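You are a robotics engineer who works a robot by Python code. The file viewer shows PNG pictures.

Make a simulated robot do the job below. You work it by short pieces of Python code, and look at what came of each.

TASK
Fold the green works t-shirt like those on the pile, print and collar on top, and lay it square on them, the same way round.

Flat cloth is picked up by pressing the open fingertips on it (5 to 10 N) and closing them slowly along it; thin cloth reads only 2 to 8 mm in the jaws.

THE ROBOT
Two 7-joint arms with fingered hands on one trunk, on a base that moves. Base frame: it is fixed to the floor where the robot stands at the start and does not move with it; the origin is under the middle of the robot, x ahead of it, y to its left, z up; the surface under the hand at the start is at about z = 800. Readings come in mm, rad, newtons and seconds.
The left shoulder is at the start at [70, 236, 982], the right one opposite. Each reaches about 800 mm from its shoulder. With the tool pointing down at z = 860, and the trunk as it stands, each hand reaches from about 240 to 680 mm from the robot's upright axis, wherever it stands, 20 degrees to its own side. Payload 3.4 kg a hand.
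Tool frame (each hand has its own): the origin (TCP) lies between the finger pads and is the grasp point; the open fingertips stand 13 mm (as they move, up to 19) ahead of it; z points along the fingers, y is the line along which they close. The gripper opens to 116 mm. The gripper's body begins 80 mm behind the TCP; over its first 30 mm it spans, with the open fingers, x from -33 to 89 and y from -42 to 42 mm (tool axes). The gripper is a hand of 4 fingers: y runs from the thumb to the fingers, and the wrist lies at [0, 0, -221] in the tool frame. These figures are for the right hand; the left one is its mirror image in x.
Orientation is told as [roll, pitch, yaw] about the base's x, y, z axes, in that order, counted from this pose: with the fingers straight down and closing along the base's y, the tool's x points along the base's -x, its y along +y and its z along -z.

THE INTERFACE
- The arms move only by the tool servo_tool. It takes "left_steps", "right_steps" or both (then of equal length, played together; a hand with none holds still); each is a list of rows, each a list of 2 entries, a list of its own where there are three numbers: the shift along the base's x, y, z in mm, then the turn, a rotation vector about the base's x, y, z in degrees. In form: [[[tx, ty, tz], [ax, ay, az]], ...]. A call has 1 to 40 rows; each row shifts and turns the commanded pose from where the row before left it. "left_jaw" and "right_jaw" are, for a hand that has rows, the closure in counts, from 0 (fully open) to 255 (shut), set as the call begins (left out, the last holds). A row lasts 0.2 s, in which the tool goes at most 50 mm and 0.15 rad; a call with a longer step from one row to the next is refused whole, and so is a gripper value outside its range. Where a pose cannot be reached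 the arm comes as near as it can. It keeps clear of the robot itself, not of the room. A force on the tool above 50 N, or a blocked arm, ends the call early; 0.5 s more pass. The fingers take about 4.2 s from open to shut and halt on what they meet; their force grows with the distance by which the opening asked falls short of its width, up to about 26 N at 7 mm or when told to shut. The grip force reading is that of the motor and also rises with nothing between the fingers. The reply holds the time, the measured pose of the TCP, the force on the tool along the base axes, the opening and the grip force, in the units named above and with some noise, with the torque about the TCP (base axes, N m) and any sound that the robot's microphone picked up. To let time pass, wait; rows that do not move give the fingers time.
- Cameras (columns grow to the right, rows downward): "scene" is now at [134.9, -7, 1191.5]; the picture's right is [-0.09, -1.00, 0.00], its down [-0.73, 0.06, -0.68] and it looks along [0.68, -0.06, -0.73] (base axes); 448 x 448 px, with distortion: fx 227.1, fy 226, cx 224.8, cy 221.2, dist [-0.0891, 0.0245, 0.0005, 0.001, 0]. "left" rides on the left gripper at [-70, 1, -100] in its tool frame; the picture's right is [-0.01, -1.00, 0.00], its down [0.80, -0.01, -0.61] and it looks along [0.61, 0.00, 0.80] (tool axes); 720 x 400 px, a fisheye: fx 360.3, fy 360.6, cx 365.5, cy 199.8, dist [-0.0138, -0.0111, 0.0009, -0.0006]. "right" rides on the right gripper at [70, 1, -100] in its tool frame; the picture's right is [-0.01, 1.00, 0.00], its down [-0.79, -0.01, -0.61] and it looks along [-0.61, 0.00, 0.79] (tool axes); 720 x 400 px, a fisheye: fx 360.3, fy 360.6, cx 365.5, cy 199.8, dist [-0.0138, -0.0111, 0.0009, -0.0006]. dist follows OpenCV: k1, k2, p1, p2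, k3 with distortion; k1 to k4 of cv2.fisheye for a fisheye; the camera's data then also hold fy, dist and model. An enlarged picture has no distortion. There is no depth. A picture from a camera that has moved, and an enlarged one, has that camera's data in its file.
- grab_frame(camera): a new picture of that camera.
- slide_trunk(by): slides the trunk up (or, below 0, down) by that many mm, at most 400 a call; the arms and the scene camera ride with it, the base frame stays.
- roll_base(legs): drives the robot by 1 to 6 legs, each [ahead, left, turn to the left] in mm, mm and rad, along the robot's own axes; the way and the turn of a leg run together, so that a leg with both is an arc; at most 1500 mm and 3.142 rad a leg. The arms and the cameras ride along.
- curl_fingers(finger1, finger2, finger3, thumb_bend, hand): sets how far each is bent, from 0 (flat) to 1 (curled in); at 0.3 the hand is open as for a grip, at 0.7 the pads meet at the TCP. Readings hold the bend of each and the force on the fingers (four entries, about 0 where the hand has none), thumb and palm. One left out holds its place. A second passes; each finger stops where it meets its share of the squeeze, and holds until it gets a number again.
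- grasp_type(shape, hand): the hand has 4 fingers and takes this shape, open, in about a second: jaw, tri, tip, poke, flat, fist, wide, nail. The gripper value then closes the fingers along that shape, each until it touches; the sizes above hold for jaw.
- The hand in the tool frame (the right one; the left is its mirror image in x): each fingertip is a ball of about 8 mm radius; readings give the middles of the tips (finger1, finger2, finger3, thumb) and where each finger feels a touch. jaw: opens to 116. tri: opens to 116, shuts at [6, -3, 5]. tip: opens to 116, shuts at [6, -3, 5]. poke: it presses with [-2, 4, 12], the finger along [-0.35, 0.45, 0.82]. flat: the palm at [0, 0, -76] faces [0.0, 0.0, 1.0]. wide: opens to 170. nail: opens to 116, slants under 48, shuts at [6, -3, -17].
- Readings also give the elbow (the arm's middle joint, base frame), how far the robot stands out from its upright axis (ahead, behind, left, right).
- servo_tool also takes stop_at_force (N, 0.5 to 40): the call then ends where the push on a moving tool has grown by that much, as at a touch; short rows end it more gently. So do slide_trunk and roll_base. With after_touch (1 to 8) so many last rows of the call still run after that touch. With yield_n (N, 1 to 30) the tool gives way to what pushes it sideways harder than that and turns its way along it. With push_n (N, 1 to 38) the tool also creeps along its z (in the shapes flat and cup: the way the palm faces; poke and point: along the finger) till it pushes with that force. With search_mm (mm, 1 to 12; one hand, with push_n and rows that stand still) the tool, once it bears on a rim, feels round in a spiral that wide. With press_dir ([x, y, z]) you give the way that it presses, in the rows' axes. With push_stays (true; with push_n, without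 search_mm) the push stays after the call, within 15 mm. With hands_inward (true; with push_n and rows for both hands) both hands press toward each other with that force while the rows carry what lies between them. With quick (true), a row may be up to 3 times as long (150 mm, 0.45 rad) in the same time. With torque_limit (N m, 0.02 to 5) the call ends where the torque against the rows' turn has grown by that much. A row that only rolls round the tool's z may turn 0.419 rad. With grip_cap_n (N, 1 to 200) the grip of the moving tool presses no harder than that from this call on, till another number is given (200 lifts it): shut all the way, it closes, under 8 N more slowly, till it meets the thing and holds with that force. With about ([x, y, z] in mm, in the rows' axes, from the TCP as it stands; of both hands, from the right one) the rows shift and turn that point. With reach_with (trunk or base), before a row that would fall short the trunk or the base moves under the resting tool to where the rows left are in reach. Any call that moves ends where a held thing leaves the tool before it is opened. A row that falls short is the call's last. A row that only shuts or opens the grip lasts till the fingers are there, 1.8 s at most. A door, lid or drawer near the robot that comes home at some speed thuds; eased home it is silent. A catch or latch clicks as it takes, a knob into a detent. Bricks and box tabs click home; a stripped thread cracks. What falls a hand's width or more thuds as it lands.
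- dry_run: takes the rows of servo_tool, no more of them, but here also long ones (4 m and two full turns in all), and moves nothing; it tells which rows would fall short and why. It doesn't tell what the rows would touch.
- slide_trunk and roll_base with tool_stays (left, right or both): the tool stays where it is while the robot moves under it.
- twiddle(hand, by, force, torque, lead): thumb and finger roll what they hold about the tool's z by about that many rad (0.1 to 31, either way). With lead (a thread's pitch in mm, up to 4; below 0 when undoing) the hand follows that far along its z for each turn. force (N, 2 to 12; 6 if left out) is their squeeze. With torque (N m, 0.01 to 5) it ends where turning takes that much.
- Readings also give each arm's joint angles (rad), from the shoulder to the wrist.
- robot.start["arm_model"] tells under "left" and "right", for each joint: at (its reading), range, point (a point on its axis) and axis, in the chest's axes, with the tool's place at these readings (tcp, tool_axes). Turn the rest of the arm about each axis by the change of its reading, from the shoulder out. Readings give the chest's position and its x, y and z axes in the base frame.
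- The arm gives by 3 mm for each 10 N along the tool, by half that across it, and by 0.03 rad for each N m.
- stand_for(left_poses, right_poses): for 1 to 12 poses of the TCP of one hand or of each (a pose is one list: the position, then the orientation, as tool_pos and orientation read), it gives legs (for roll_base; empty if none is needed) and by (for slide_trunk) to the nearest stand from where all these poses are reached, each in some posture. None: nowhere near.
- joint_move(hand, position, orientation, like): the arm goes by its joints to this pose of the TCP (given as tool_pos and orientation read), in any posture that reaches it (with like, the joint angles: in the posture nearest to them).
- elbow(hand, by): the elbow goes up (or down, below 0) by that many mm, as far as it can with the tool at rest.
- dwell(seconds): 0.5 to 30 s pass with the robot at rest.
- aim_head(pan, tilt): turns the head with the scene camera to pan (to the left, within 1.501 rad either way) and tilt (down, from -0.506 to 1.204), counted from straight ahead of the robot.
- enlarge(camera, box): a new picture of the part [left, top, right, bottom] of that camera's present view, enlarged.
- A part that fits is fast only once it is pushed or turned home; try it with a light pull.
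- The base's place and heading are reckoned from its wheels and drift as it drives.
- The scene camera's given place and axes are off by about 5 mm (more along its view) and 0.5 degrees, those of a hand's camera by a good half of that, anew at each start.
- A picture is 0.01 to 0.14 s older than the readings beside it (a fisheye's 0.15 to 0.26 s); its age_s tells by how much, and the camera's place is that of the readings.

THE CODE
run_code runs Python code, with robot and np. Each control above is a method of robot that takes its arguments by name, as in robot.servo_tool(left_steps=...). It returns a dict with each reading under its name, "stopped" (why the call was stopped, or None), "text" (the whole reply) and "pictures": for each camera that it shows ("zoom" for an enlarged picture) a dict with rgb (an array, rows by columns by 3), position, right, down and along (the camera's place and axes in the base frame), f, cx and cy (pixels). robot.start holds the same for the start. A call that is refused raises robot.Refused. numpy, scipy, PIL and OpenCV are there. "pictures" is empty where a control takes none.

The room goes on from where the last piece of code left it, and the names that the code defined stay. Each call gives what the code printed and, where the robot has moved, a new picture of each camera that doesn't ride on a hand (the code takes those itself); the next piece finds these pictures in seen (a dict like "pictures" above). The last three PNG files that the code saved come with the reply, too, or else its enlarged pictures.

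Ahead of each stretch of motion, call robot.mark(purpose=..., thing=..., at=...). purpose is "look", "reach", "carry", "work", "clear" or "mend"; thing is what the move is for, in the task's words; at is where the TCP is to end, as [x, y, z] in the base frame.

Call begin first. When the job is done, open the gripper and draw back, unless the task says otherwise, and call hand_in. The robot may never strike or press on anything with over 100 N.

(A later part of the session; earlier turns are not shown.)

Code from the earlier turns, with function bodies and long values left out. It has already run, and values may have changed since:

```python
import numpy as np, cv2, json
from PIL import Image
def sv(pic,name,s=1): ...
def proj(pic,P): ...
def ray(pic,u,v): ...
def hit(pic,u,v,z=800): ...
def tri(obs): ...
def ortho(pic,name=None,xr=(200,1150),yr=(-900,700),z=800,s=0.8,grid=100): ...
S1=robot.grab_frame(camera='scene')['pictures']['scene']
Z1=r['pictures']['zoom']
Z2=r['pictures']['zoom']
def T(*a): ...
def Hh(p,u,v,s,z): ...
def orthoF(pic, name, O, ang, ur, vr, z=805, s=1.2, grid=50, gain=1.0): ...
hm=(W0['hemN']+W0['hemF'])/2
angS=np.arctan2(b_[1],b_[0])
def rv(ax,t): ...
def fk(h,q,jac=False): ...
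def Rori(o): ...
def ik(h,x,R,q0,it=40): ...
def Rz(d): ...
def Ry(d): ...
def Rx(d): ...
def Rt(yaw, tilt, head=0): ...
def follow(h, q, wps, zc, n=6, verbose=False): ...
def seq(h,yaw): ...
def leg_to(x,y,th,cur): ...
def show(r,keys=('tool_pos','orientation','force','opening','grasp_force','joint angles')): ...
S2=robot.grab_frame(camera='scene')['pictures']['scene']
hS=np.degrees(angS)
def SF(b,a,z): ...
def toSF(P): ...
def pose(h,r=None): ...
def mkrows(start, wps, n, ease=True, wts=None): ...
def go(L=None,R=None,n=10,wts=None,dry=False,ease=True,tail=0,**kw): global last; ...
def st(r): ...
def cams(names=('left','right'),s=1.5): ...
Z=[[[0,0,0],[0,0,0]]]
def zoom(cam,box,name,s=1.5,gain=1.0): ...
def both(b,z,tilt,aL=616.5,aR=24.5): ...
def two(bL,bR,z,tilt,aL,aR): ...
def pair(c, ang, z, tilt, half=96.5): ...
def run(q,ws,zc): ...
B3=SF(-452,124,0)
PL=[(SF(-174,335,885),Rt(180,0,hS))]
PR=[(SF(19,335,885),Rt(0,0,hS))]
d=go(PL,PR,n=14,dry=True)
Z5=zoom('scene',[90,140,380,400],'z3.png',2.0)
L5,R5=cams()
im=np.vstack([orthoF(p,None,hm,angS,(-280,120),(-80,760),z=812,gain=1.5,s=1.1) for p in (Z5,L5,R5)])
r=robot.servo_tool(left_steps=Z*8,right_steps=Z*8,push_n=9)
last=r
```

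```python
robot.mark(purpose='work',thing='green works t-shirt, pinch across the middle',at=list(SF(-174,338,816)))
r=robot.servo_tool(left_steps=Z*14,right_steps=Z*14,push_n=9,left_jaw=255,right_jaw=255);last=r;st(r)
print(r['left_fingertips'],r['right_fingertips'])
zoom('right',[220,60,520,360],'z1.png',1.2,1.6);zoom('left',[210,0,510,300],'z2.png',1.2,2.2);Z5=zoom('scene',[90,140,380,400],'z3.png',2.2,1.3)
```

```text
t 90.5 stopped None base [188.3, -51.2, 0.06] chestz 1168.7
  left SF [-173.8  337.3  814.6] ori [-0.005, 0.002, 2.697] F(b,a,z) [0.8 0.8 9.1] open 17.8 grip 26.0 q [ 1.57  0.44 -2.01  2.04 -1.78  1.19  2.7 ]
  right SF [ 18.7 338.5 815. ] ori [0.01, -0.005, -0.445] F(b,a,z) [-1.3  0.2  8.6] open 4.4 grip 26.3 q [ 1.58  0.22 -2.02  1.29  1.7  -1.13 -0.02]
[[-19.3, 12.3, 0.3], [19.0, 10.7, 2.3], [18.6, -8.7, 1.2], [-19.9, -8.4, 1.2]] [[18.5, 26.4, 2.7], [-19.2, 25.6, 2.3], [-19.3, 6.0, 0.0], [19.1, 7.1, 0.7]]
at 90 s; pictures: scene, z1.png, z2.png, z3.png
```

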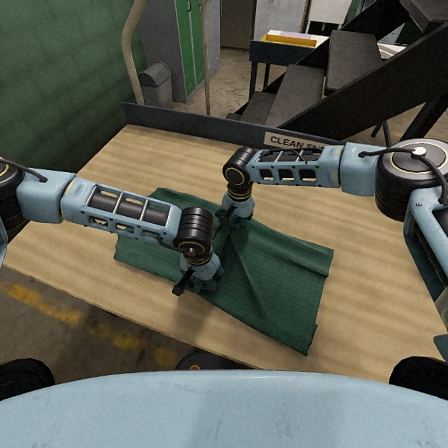

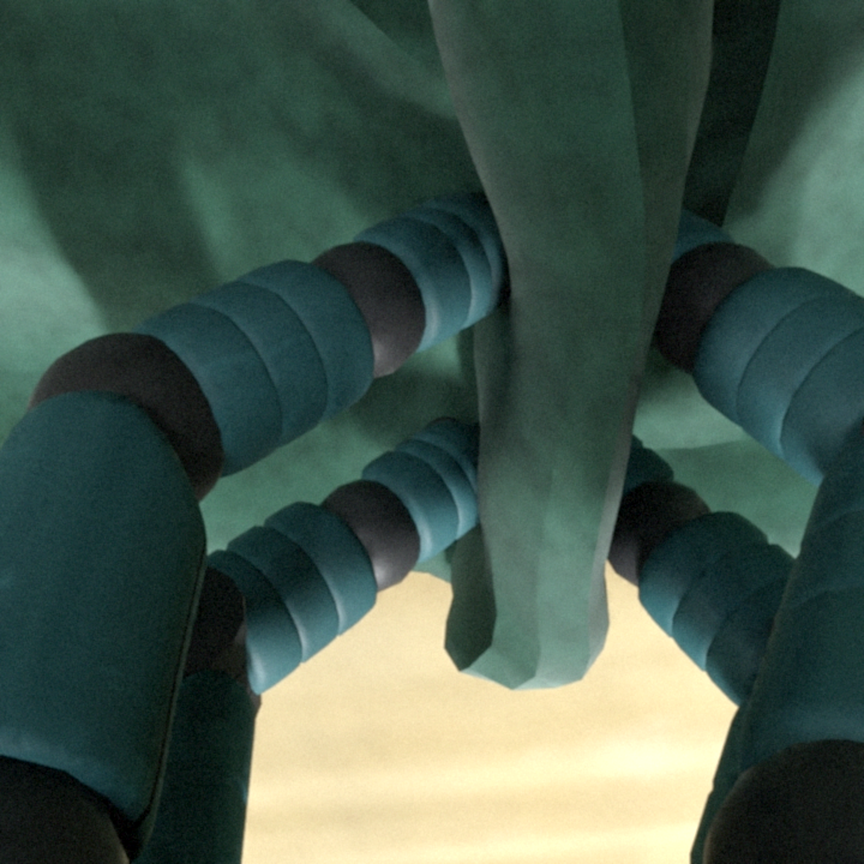

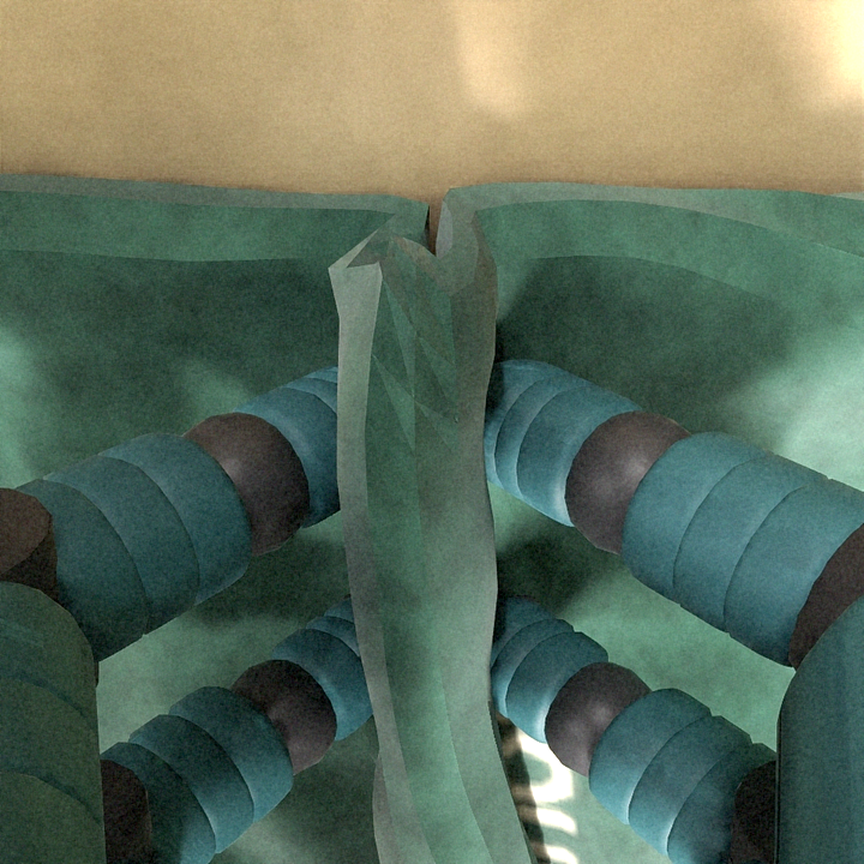

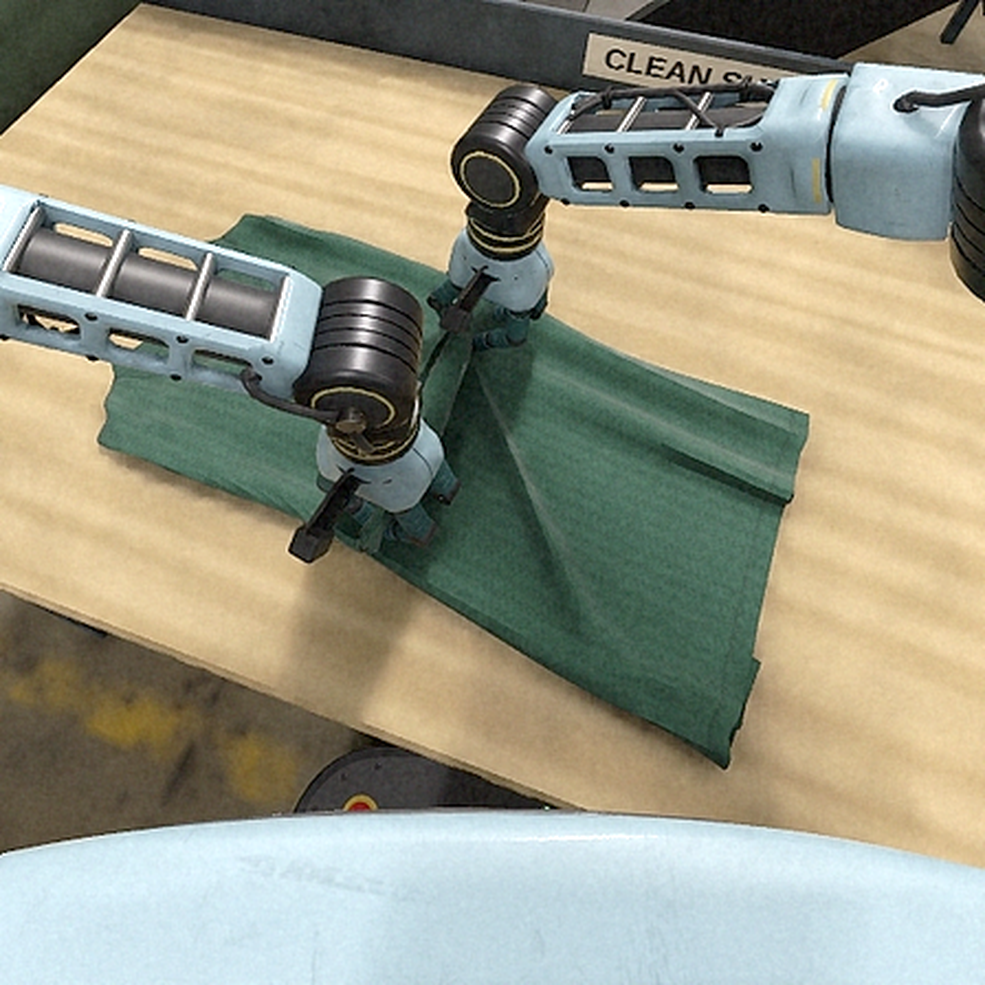

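```python
def hold(c,ang,z,tilt,half=97.5):
    # c: world xy of the middle between the pinches; ang: world heading (deg) of the collar side
    e=np.array([-np.sin(np.radians(ang)),np.cos(np.radians(ang))])
    RL,RR=Rt(90,tilt,ang),Rt(-90,tilt,ang)
    pL=np.r_[np.array(c[:2])+half*e,z]-RL@[0,1.5,0];pR=np.r_[np.array(c[:2])-half*e,z]-RR@[0,16,0]
    return (pL,RL),(pR,RR)
robot.mark(purpose='work',thing='green works t-shirt, fold in half',at=list(SF(-175,350,1165)))
w=[hold(SF(-77.5,345,0),hS+90,840,0,97),hold(SF(-77.5,352,0),hS+90,910,0)]
print([toSF(x[0]) for x in w[0]])
r=go([x[0] for x in w],[x[1] for x in w],n=8)
L6,R6=cams();Z5=zoom('scene',[90,140,380,400],'z3.png',2.2,1.3)
```

```text
[array([-174.5,  346.5,  840. ]), array([ 19.5, 329. , 840. ])]
t 92.6 stopped None base [188.3, -51.2, 0.06] chestz 1168.3
  left SF [-175.1  353.7  907.3] ori [-0.003, -0.002, 2.697] F(b,a,z) [ 0.6 -0.1 -0.5] open 14.3 grip 26.1 q [ 1.74  0.56 -1.85  2.15 -1.56  1.34  2.63]
  right SF [ 20.4 334.8 905.7] ori [-0.007, 0.002, -0.443] F(b,a,z) [-0.2 -0.1 -0.8] open 4.4 grip 25.6 q [ 1.74  0.28 -1.94  1.4   1.8  -1.3  -0.01]
at 94 s; pictures: scene, left.png, right.png, z3.png
```

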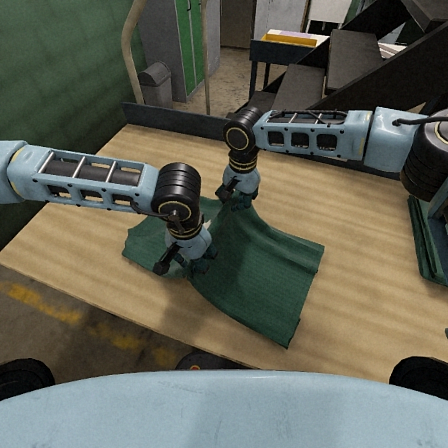

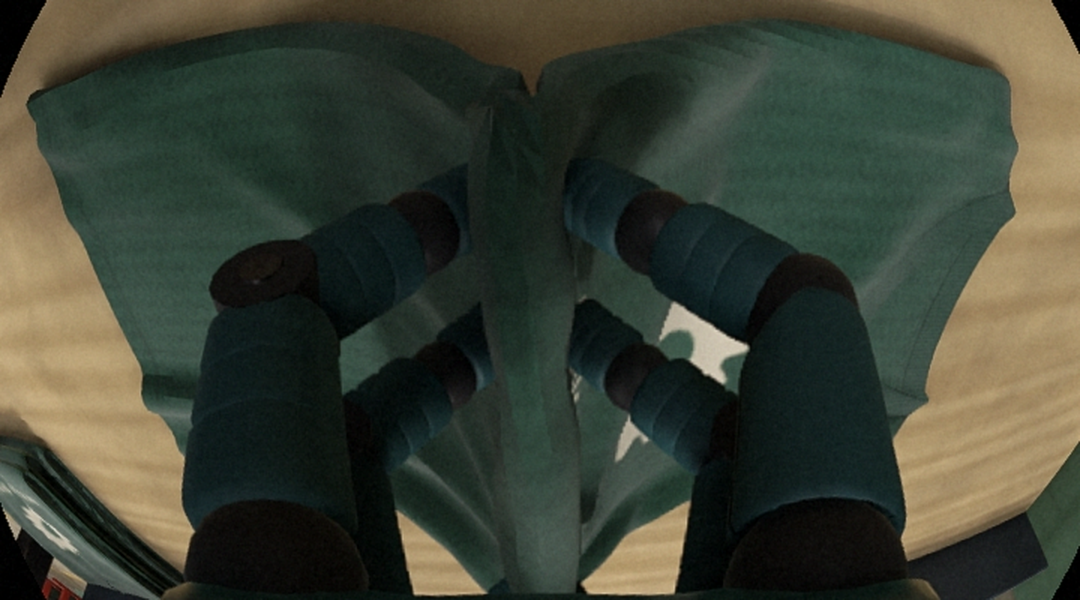

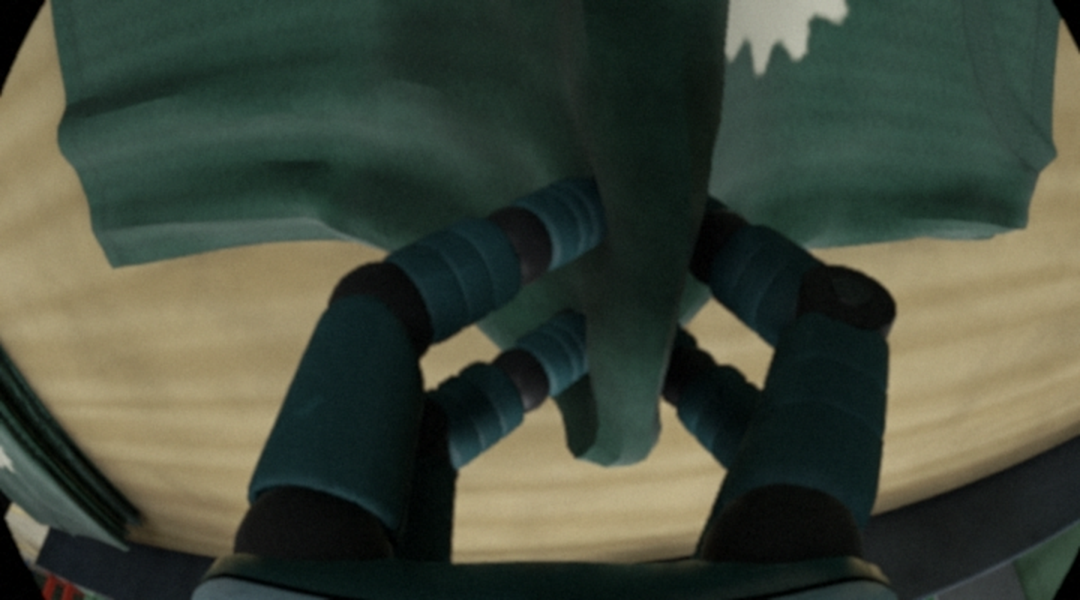

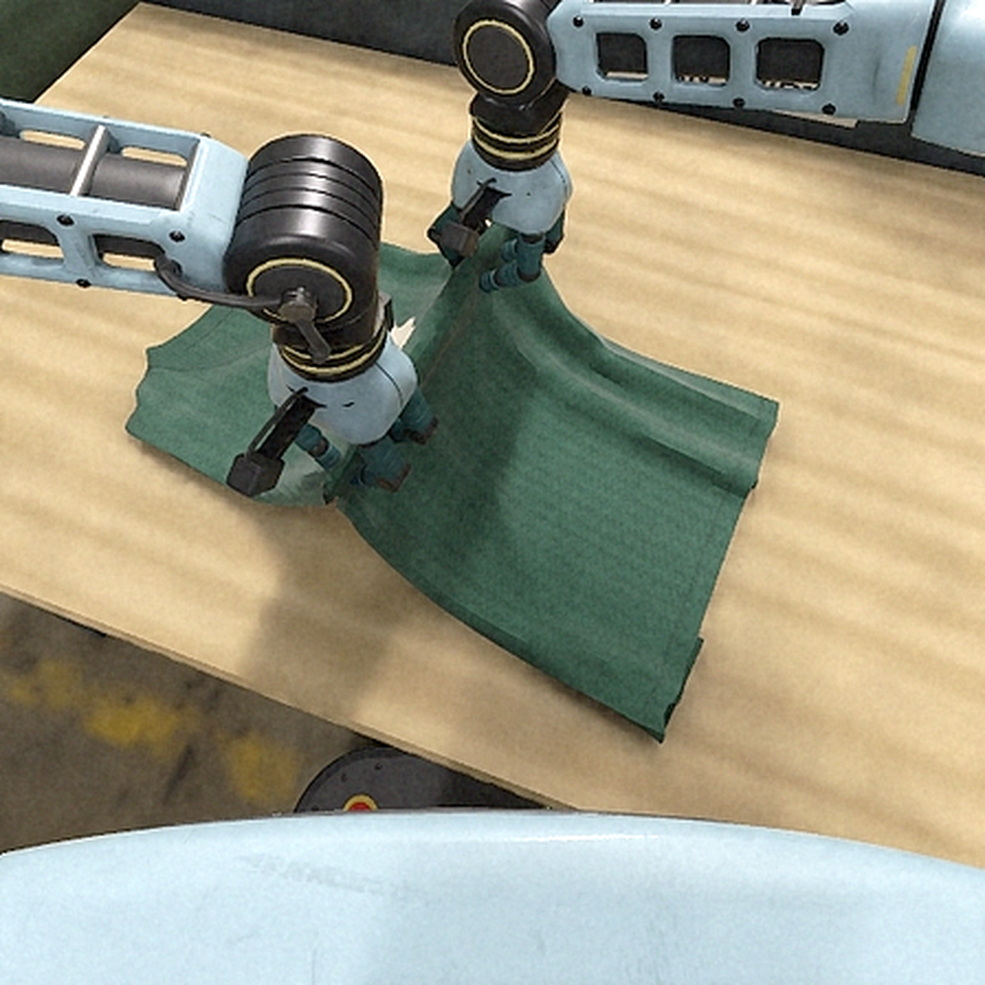

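```python
r=robot.slide_trunk(by=250);last=r;st(r)
L6,R6=cams();Z5=zoom('scene',[120,120,340,370],'z3.png',2.2,1.3)
```

```text
t 101.7 stopped None base [188.3, -51.2, 0.06] chestz 1418.6
  left SF [-175.4  354.5 1156.7] ori [-0.002, -0.002, 2.697] F(b,a,z) [ 0.3 -0.2 -0.9] open 14.3 grip 26.3 q [ 1.75  0.56 -1.87  2.15 -1.56  1.32  2.63]
  right SF [  20.2  335.2 1155.1] ori [-0.009, 0.002, -0.443] F(b,a,z) [-0.4 -0.2 -1.2] open 4.4 grip 26.5 q [ 1.75  0.28 -1.94  1.4   1.8  -1.3  -0.01]
at 103 s; pictures: scene, left.png, right.png, z3.png
```

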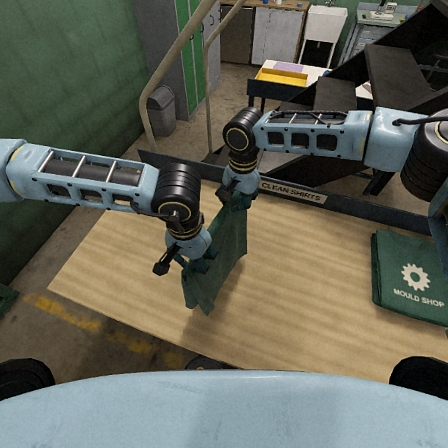

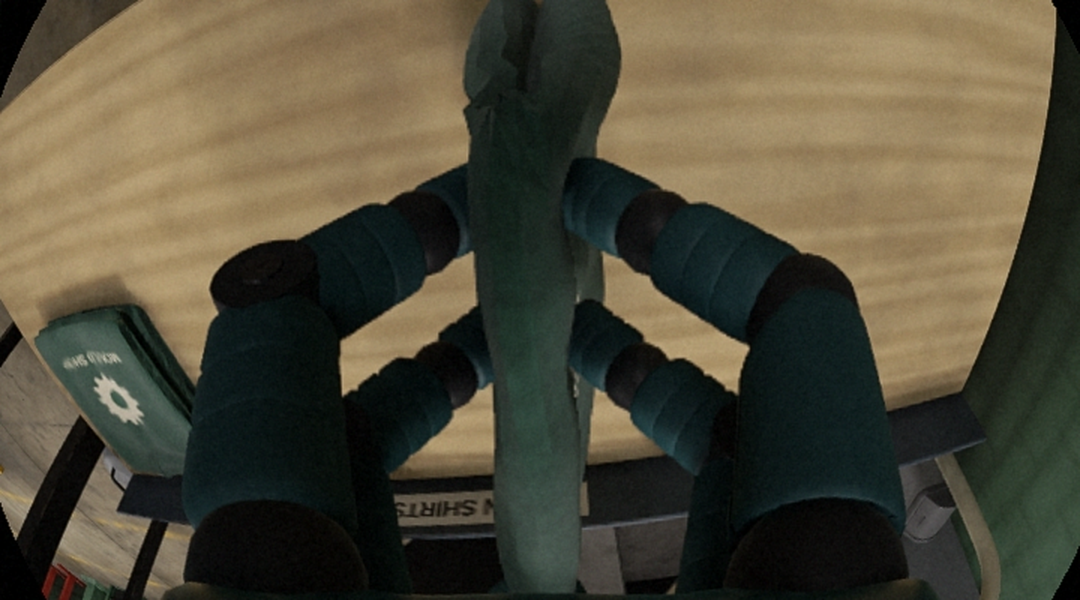

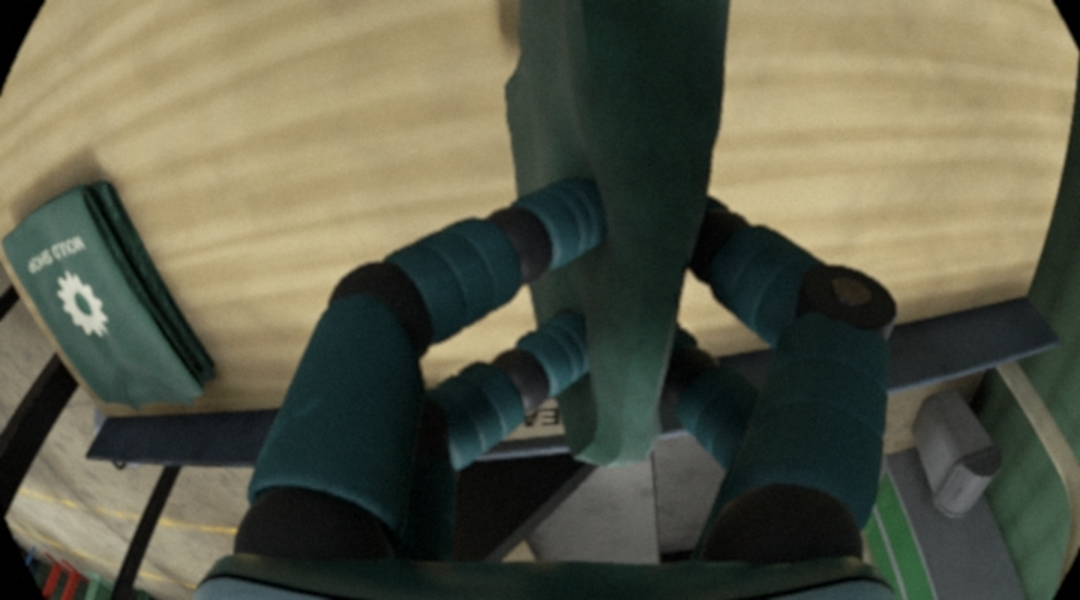

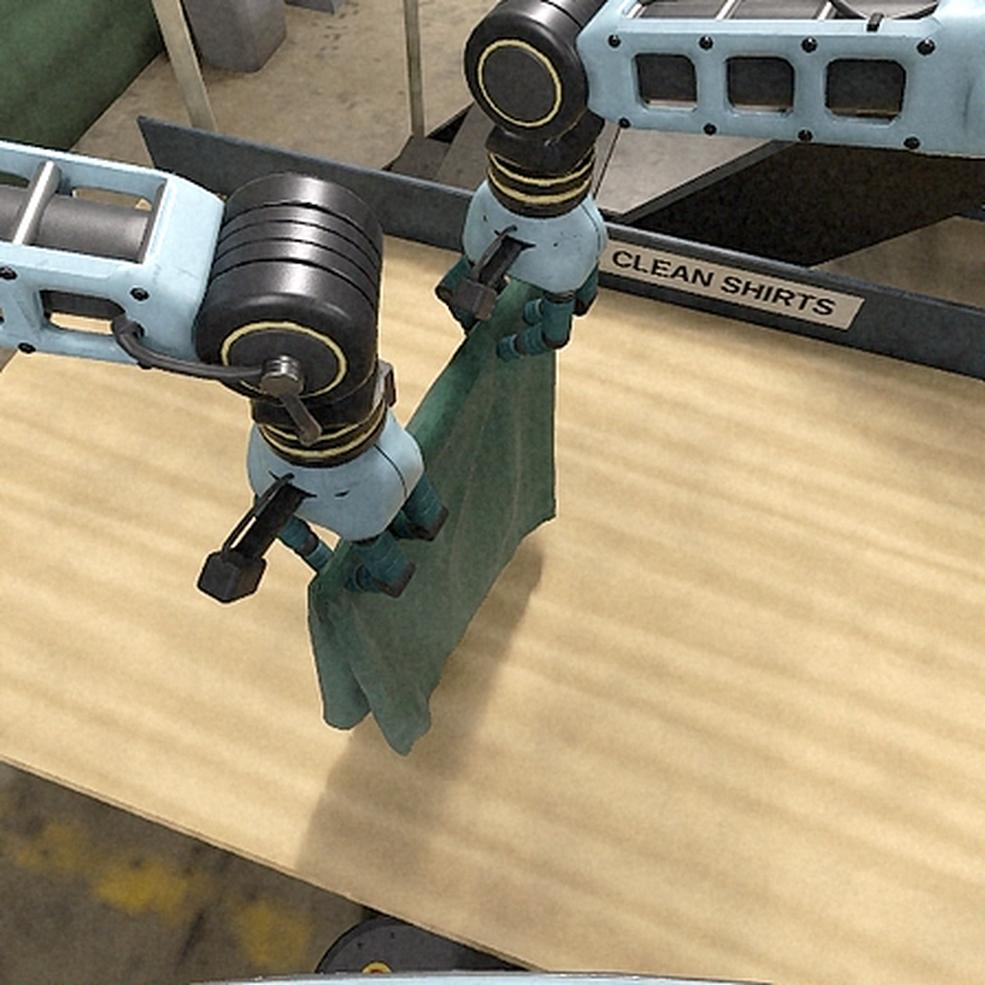

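```python
hT=-15.3;eU=np.array([np.cos(np.radians(hT)),np.sin(np.radians(hT))]);eV=np.array([-eU[1],eU[0]])
def TF(U,V,z=0): p=U*eU+V*eV;return np.array([p[0],p[1],z])
def toTF(P): P=np.asarray(P,float);return np.array([P[:2]@eU,P[:2]@eV,P[2]])
def az(obs):
    A=np.zeros((2,2));b=np.zeros(2)
    for p,u,v,s in obs:
        w=ray(p,u/s,v/s)[:2];w/=np.linalg.norm(w);M=np.eye(2)-np.outer(w,w);A+=M;b+=M@np.asarray(p['position'])[:2]
    return np.linalg.solve(A,b)
print('post',toTF([*az([(S1,745,300,2.5),(R6,35,425,1.5),(L6,58,490,1.5),(Z2,170,770,2)]),0]))
S6=robot.grab_frame(camera='scene')['pictures']['scene']
Z6=zoom('scene',[348,205,448,335],'z1.png',2,1.2)
zr=zoom('right',[0,100,190,290],'z2.png',1.2,1.2)
im=np.hstack([orthoF(p,None,(0,0),np.radians(hT),(600,1120),(-760,-300),z=860,gain=1.4,s=1.1) for p in (Z6,zr,Z1)]);Image.fromarray(im).save('o1.png')
for p,u,v,s in [(S1,598,55,2.5),(S1,400,290,2.5)]:
    w=ray(p,u/s,v/s);o=toTF(p['position']);w=toTF(w)
    print([np.round(o+w*(U-o[0])/w[0]) for U in (1100,1200,1300)])
```

```text
post [ 981.   -872.07    0.  ]
[array([1100., -599., 1360.]), array([1200., -657., 1375.]), array([1300., -716., 1391.])]
[array([1100., -246., 1040.]), array([1200., -268., 1022.]), array([1300., -291., 1005.])]
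at 108 s; pictures: z1.png, z2.png, o1.png
```

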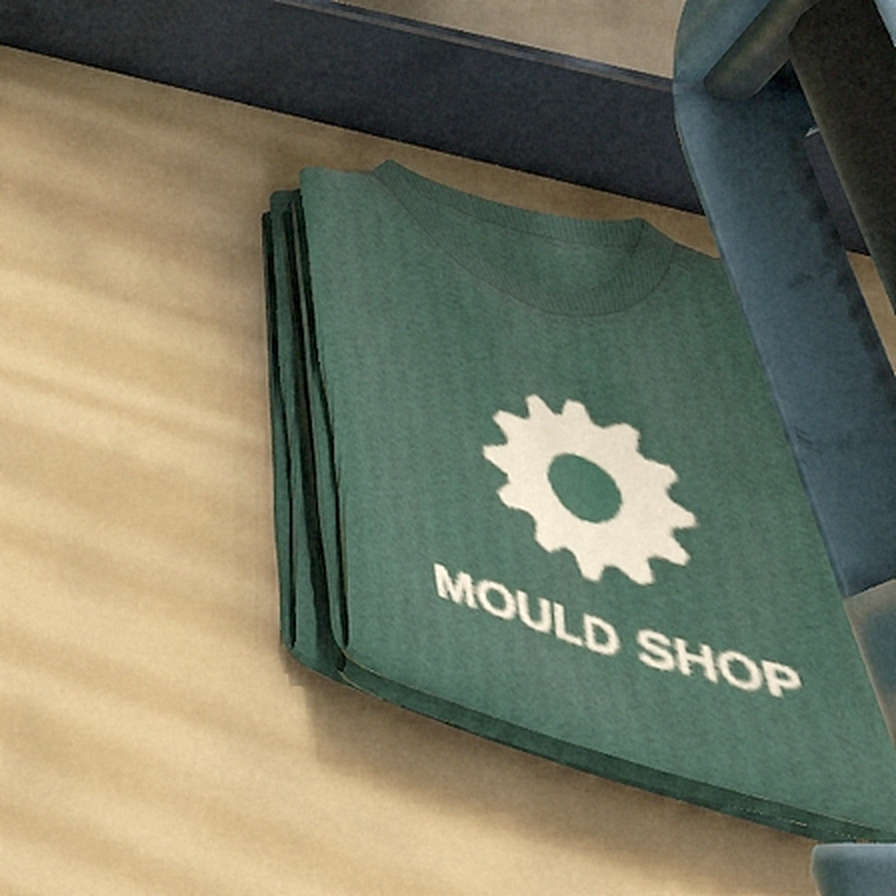

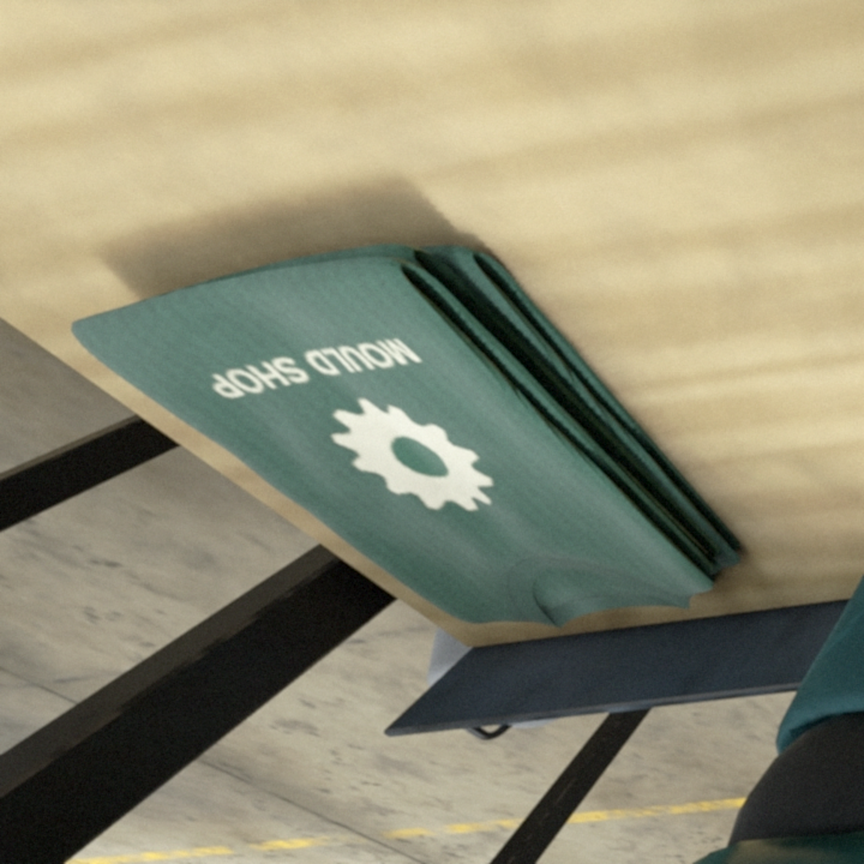

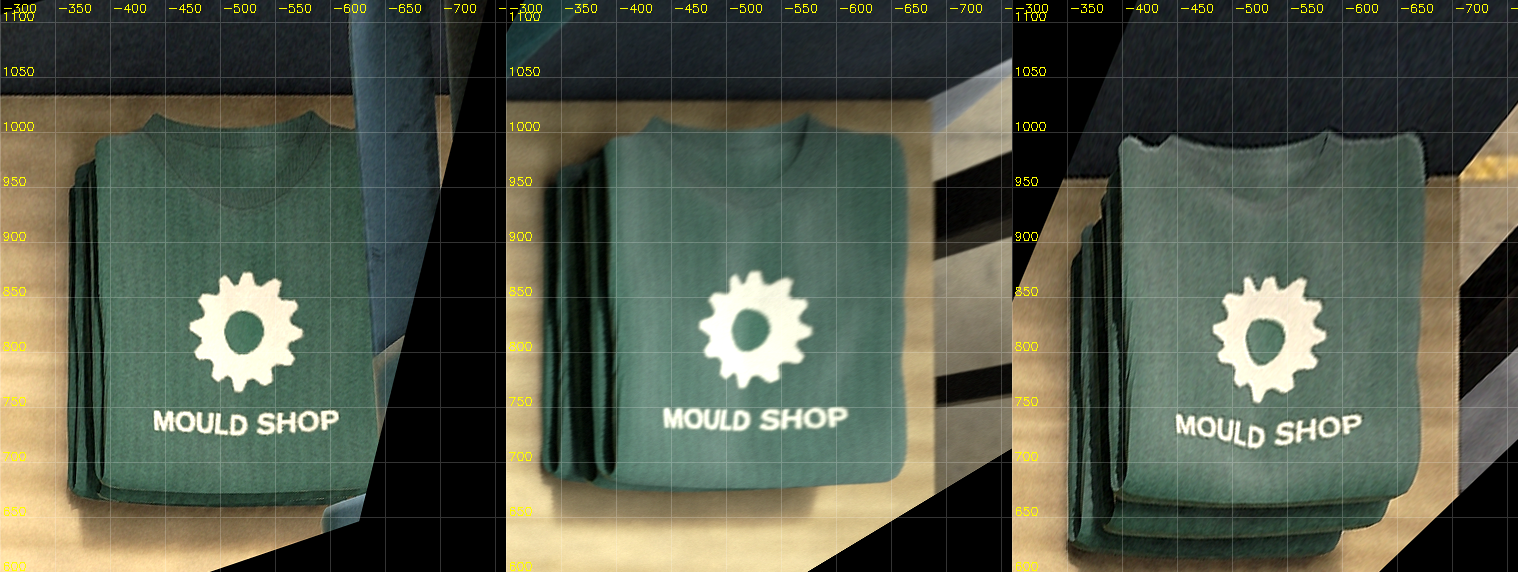

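```python
def wall(pic,U,vr=(-1200,400),zr=(700,1600),s=.4):
    H=int((zr[1]-zr[0])*s);W=int((vr[1]-vr[0])*s)
    zs=zr[1]-(np.arange(H)+.5)/s;vs=vr[1]-(np.arange(W)+.5)/s
    Zg,Vg=np.meshgrid(zs,vs,indexing='ij')
    G=np.stack([U*eU[0]+Vg*eV[0],U*eU[1]+Vg*eV[1],Zg],-1);uv=proj(pic,G).astype(np.float32)
    im=cv2.remap(pic['rgb'],uv[...,0],uv[...,1],cv2.INTER_CUBIC);im=(255*(im/255.)**.6).astype(np.uint8)
    for z in range(zr[0],zr[1],200): r_=int((zr[1]-z)*s);cv2.line(im,(0,r_),(W,r_),(255,255,0),1);cv2.putText(im,str(z),(2,r_-2),0,.4,(255,255,0),1)
    for v in range(vr[0],vr[1],200): c=int((vr[1]-v)*s);cv2.line(im,(c,0),(c,H),(255,255,0),1);cv2.putText(im,str(v),(c+2,12),0,.4,(255,255,0),1)
    return im
im=np.vstack([np.hstack([wall(p,U) for U in (1100,1300)]) for p in (S1,S2,S6)]);Image.fromarray(im).save('o1.png')
```

```text
at 108 s; pictures: o1.png
```

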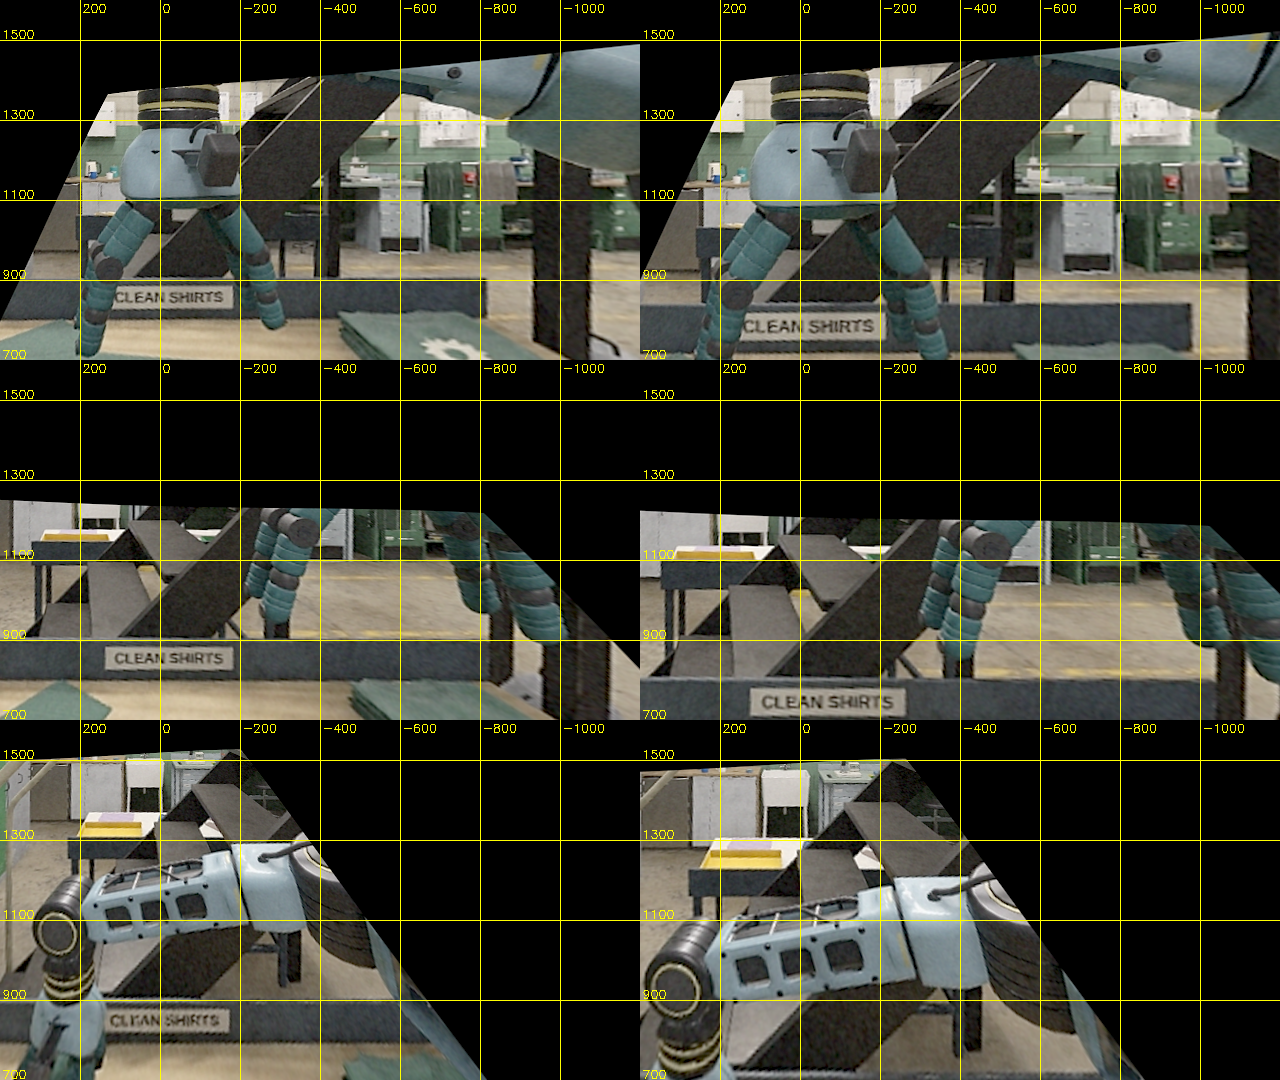

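```python
def RF(x,y):
    bx,by,th=last['robot x, y, heading'];return np.array([bx+x*np.cos(th)-y*np.sin(th),by+x*np.sin(th)+y*np.cos(th)])
def st(r):
    print('t',r.get('clock'),'stopped',r.get('stopped'),'base',np.round(toTF([*r['robot x, y, heading'][:2],0])[:2],1),round(np.degrees(r['robot x, y, heading'][2])-hT,2),'chestz',r['chest position'][2])
    for h in ('left','right'):
        F=np.array(r[h+'_force'])
        print(' ',h,'TF',np.round(toTF(r[h+'_tool_pos']),1),'ori',r[h+'_orientation'],'F',np.round(toTF(F),1),'open',r[h+'_opening'],'grip',r[h+'_grasp_force'],'q',np.round(r[h+'_joint angles'],2))
hd=np.degrees(last['robot x, y, heading'][2])
c0=SF(-77.5,352,0)[:2];c1=RF(500,-60)
w=[hold(c0+(c1-c0)*f,(hS+90)+(hd-hS-90)*f,1157+(1228-1157)*min(1,f*1.3),22*f) for f in np.linspace(0,1,7)[1:]]
d=go([x[0] for x in w],[x[1] for x in w],n=16,wts=[1]*6,dry=True)
if 'every row is in reach' in d['text']:
    robot.mark(purpose='carry',thing='green works t-shirt to the pile',at=list(TF(700,-430,900)))
    r=go([x[0] for x in w],[x[1] for x in w],n=16,wts=[1]*6)
    B4=TF(320,-460)
    r=robot.roll_base(legs=[leg_to(B4[0],B4[1],np.radians(hT),last['robot x, y, heading'])]);last=r;st(r)
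    L7,R7=cams();Z7=zoom('scene',[120,80,380,360],'z3.png',2.2,1.3)
```

```text
every row is in reach
left fingertips at the last pose, as now bent (base frame): [[675.0, 34.0, 1223.0], [678.0, -4.0, 1223.0], [697.0, -3.0, 1230.0], [693.0, 35.0, 1230.0]]
right fingertips at the last pose, as now bent (base frame): [[706.0, -159.0, 1230.0], [707.0, -197.0, 1230.0], [689.0, -198.0, 1225.0], [688.0, -160.0, 1225.0]]
t 115.8 stopped None base [195.1   0.3] 18.74 chestz 1419.4
  left TF [ 658.2  196.3 1228.7] ori [-0.382, 0.002, 1.632] F [ 0.1 -0.1 -0.1] open 13.4 grip 26.3 q [ 1.86  0.43 -1.82  1.84 -1.74  1.32  1.45]
  right TF [ 705.2    7.5 1223. ] ori [0.387, -0.002, -1.513] F [-0.2 -0.6 -0.6] open 4.4 grip 26.1 q [ 2.05  0.82 -2.05  2.12  1.4  -1.19  1.31]
t 119.6 stopped None base [ 325.7 -447.8] -0.74 chestz 1419.4
  left TF [ 822.9 -416.2 1228.7] ori [-0.382, 0.0, 1.293] F [ 1.  -0.2 -0.4] open 13.4 grip 25.7 q [ 1.86  0.43 -1.82  1.84 -1.74  1.32  1.45]
  right TF [ 804.5 -609.9 1222.7] ori [0.387, 0.0, -1.852] F [-0.2 -0.7 -0.6] open 4.4 grip 26.5 q [ 2.05  0.82 -2.05  2.12  1.4  -1.19  1.31]
at 121 s; pictures: scene, left.png, right.png, z3.png
```

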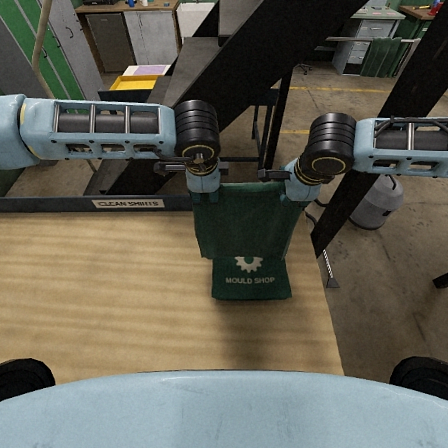

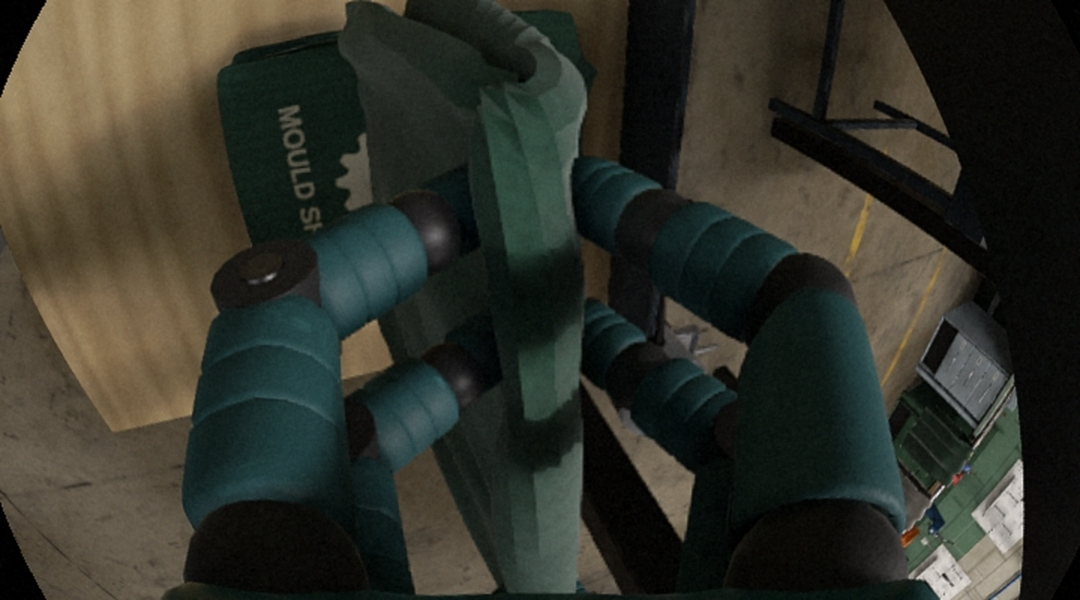

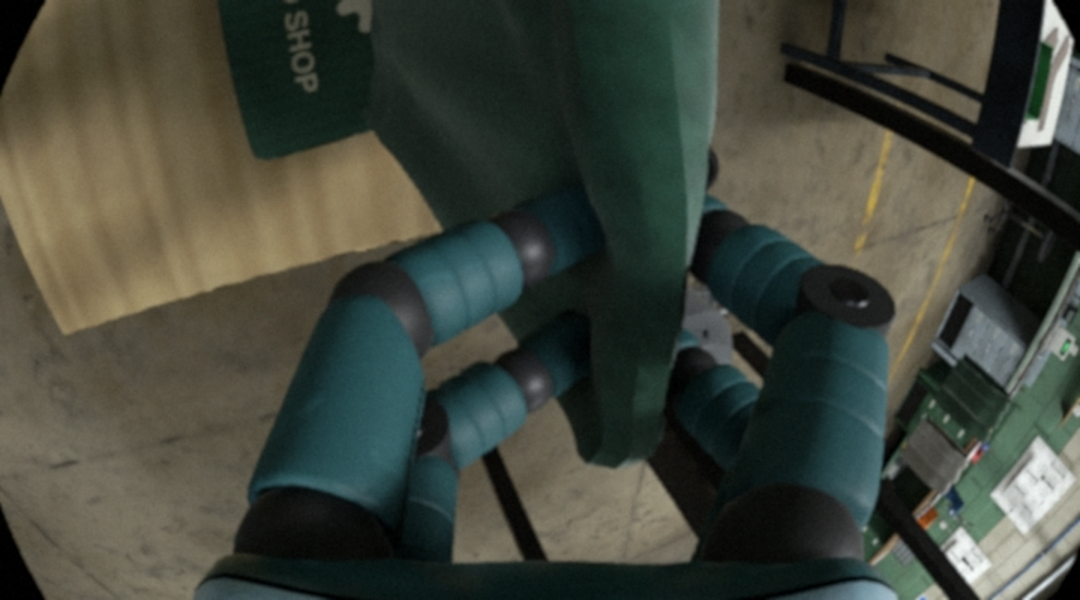

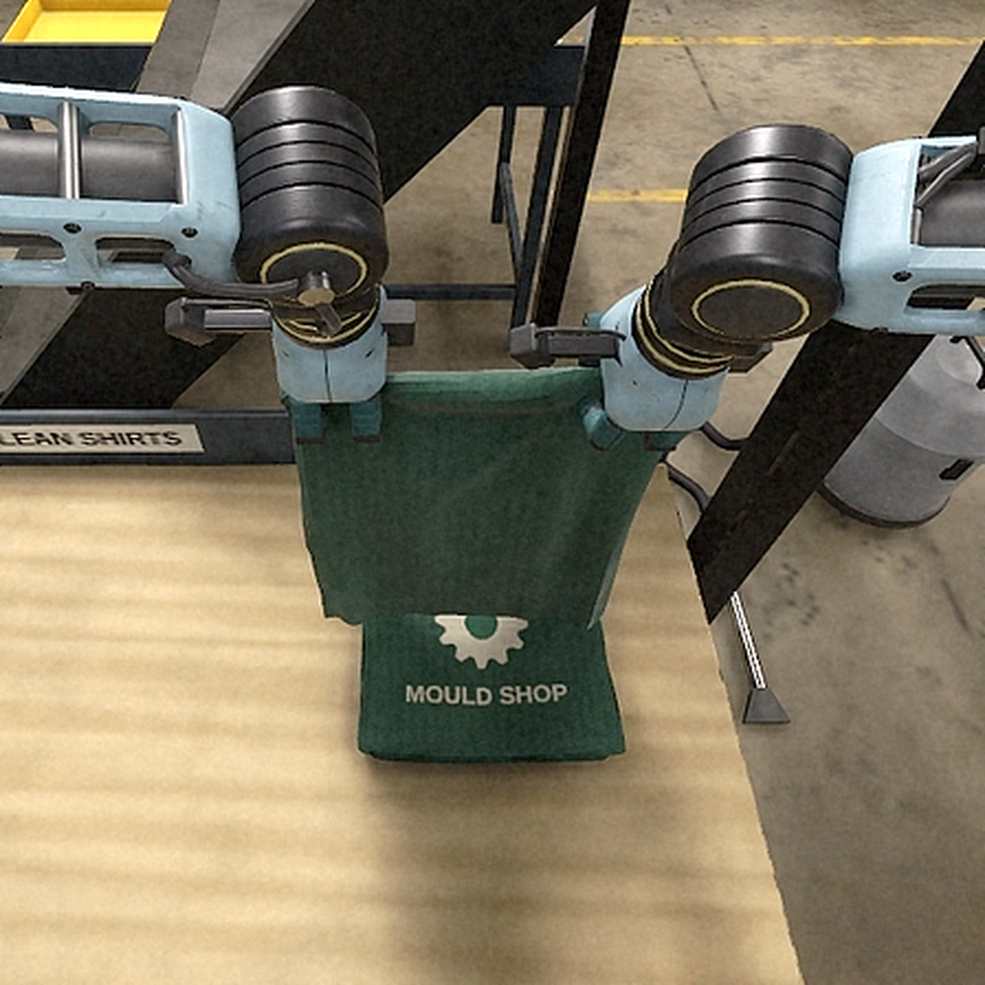

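```python
def TT(*a): P,e=T(*a);return np.round(toTF(P),1),e
print('hem L',TT((Z7,327,617,2.2),(L7,347,4,1.5)))
print('hem R',TT((Z7,590,628,2.2),(R7,374,130,1.5)))
print('pile M',TT((Z7,407,701,2.2),(L7,280,107,1.5)))
print('pile P',TT((Z7,567,690,2.2),(R7,311,93,1.5)))
print('pile near R',TT((Z7,625,751,2.2),(R7,256,158,1.5)))
print('pile near L',TT((Z7,359,750,2.2),(L7,219,70,1.5)))
im=np.hstack([orthoF(p,None,(0,0),np.radians(hT),(600,1120),(-760,-300),z=857,gain=1.8,s=1.1) for p in (Z7,L7,R7)]);Image.fromarray(im).save('o1.png')
zl=zoom('left',[130,0,420,200],'z1.png',1.4,2.2)
```

```text
hem L (array([ 795.7, -374.4,  932.2]), array([0.4, 0.4]))
hem R (array([ 784.1, -650.2,  928.9]), array([9.6, 9.6]))
pile M (array([ 730.8, -454.4,  867.6]), array([0.7, 0.7]))
pile P (array([ 741.1, -628.8,  867.5]), array([6.4, 6.4]))
pile near R (array([ 680.9, -678.1,  856.6]), array([3.6, 3.6]))
pile near L (array([ 683.4, -407.9,  863.8]), array([1.7, 1.7]))
at 125 s; pictures: o1.png, z1.png
```

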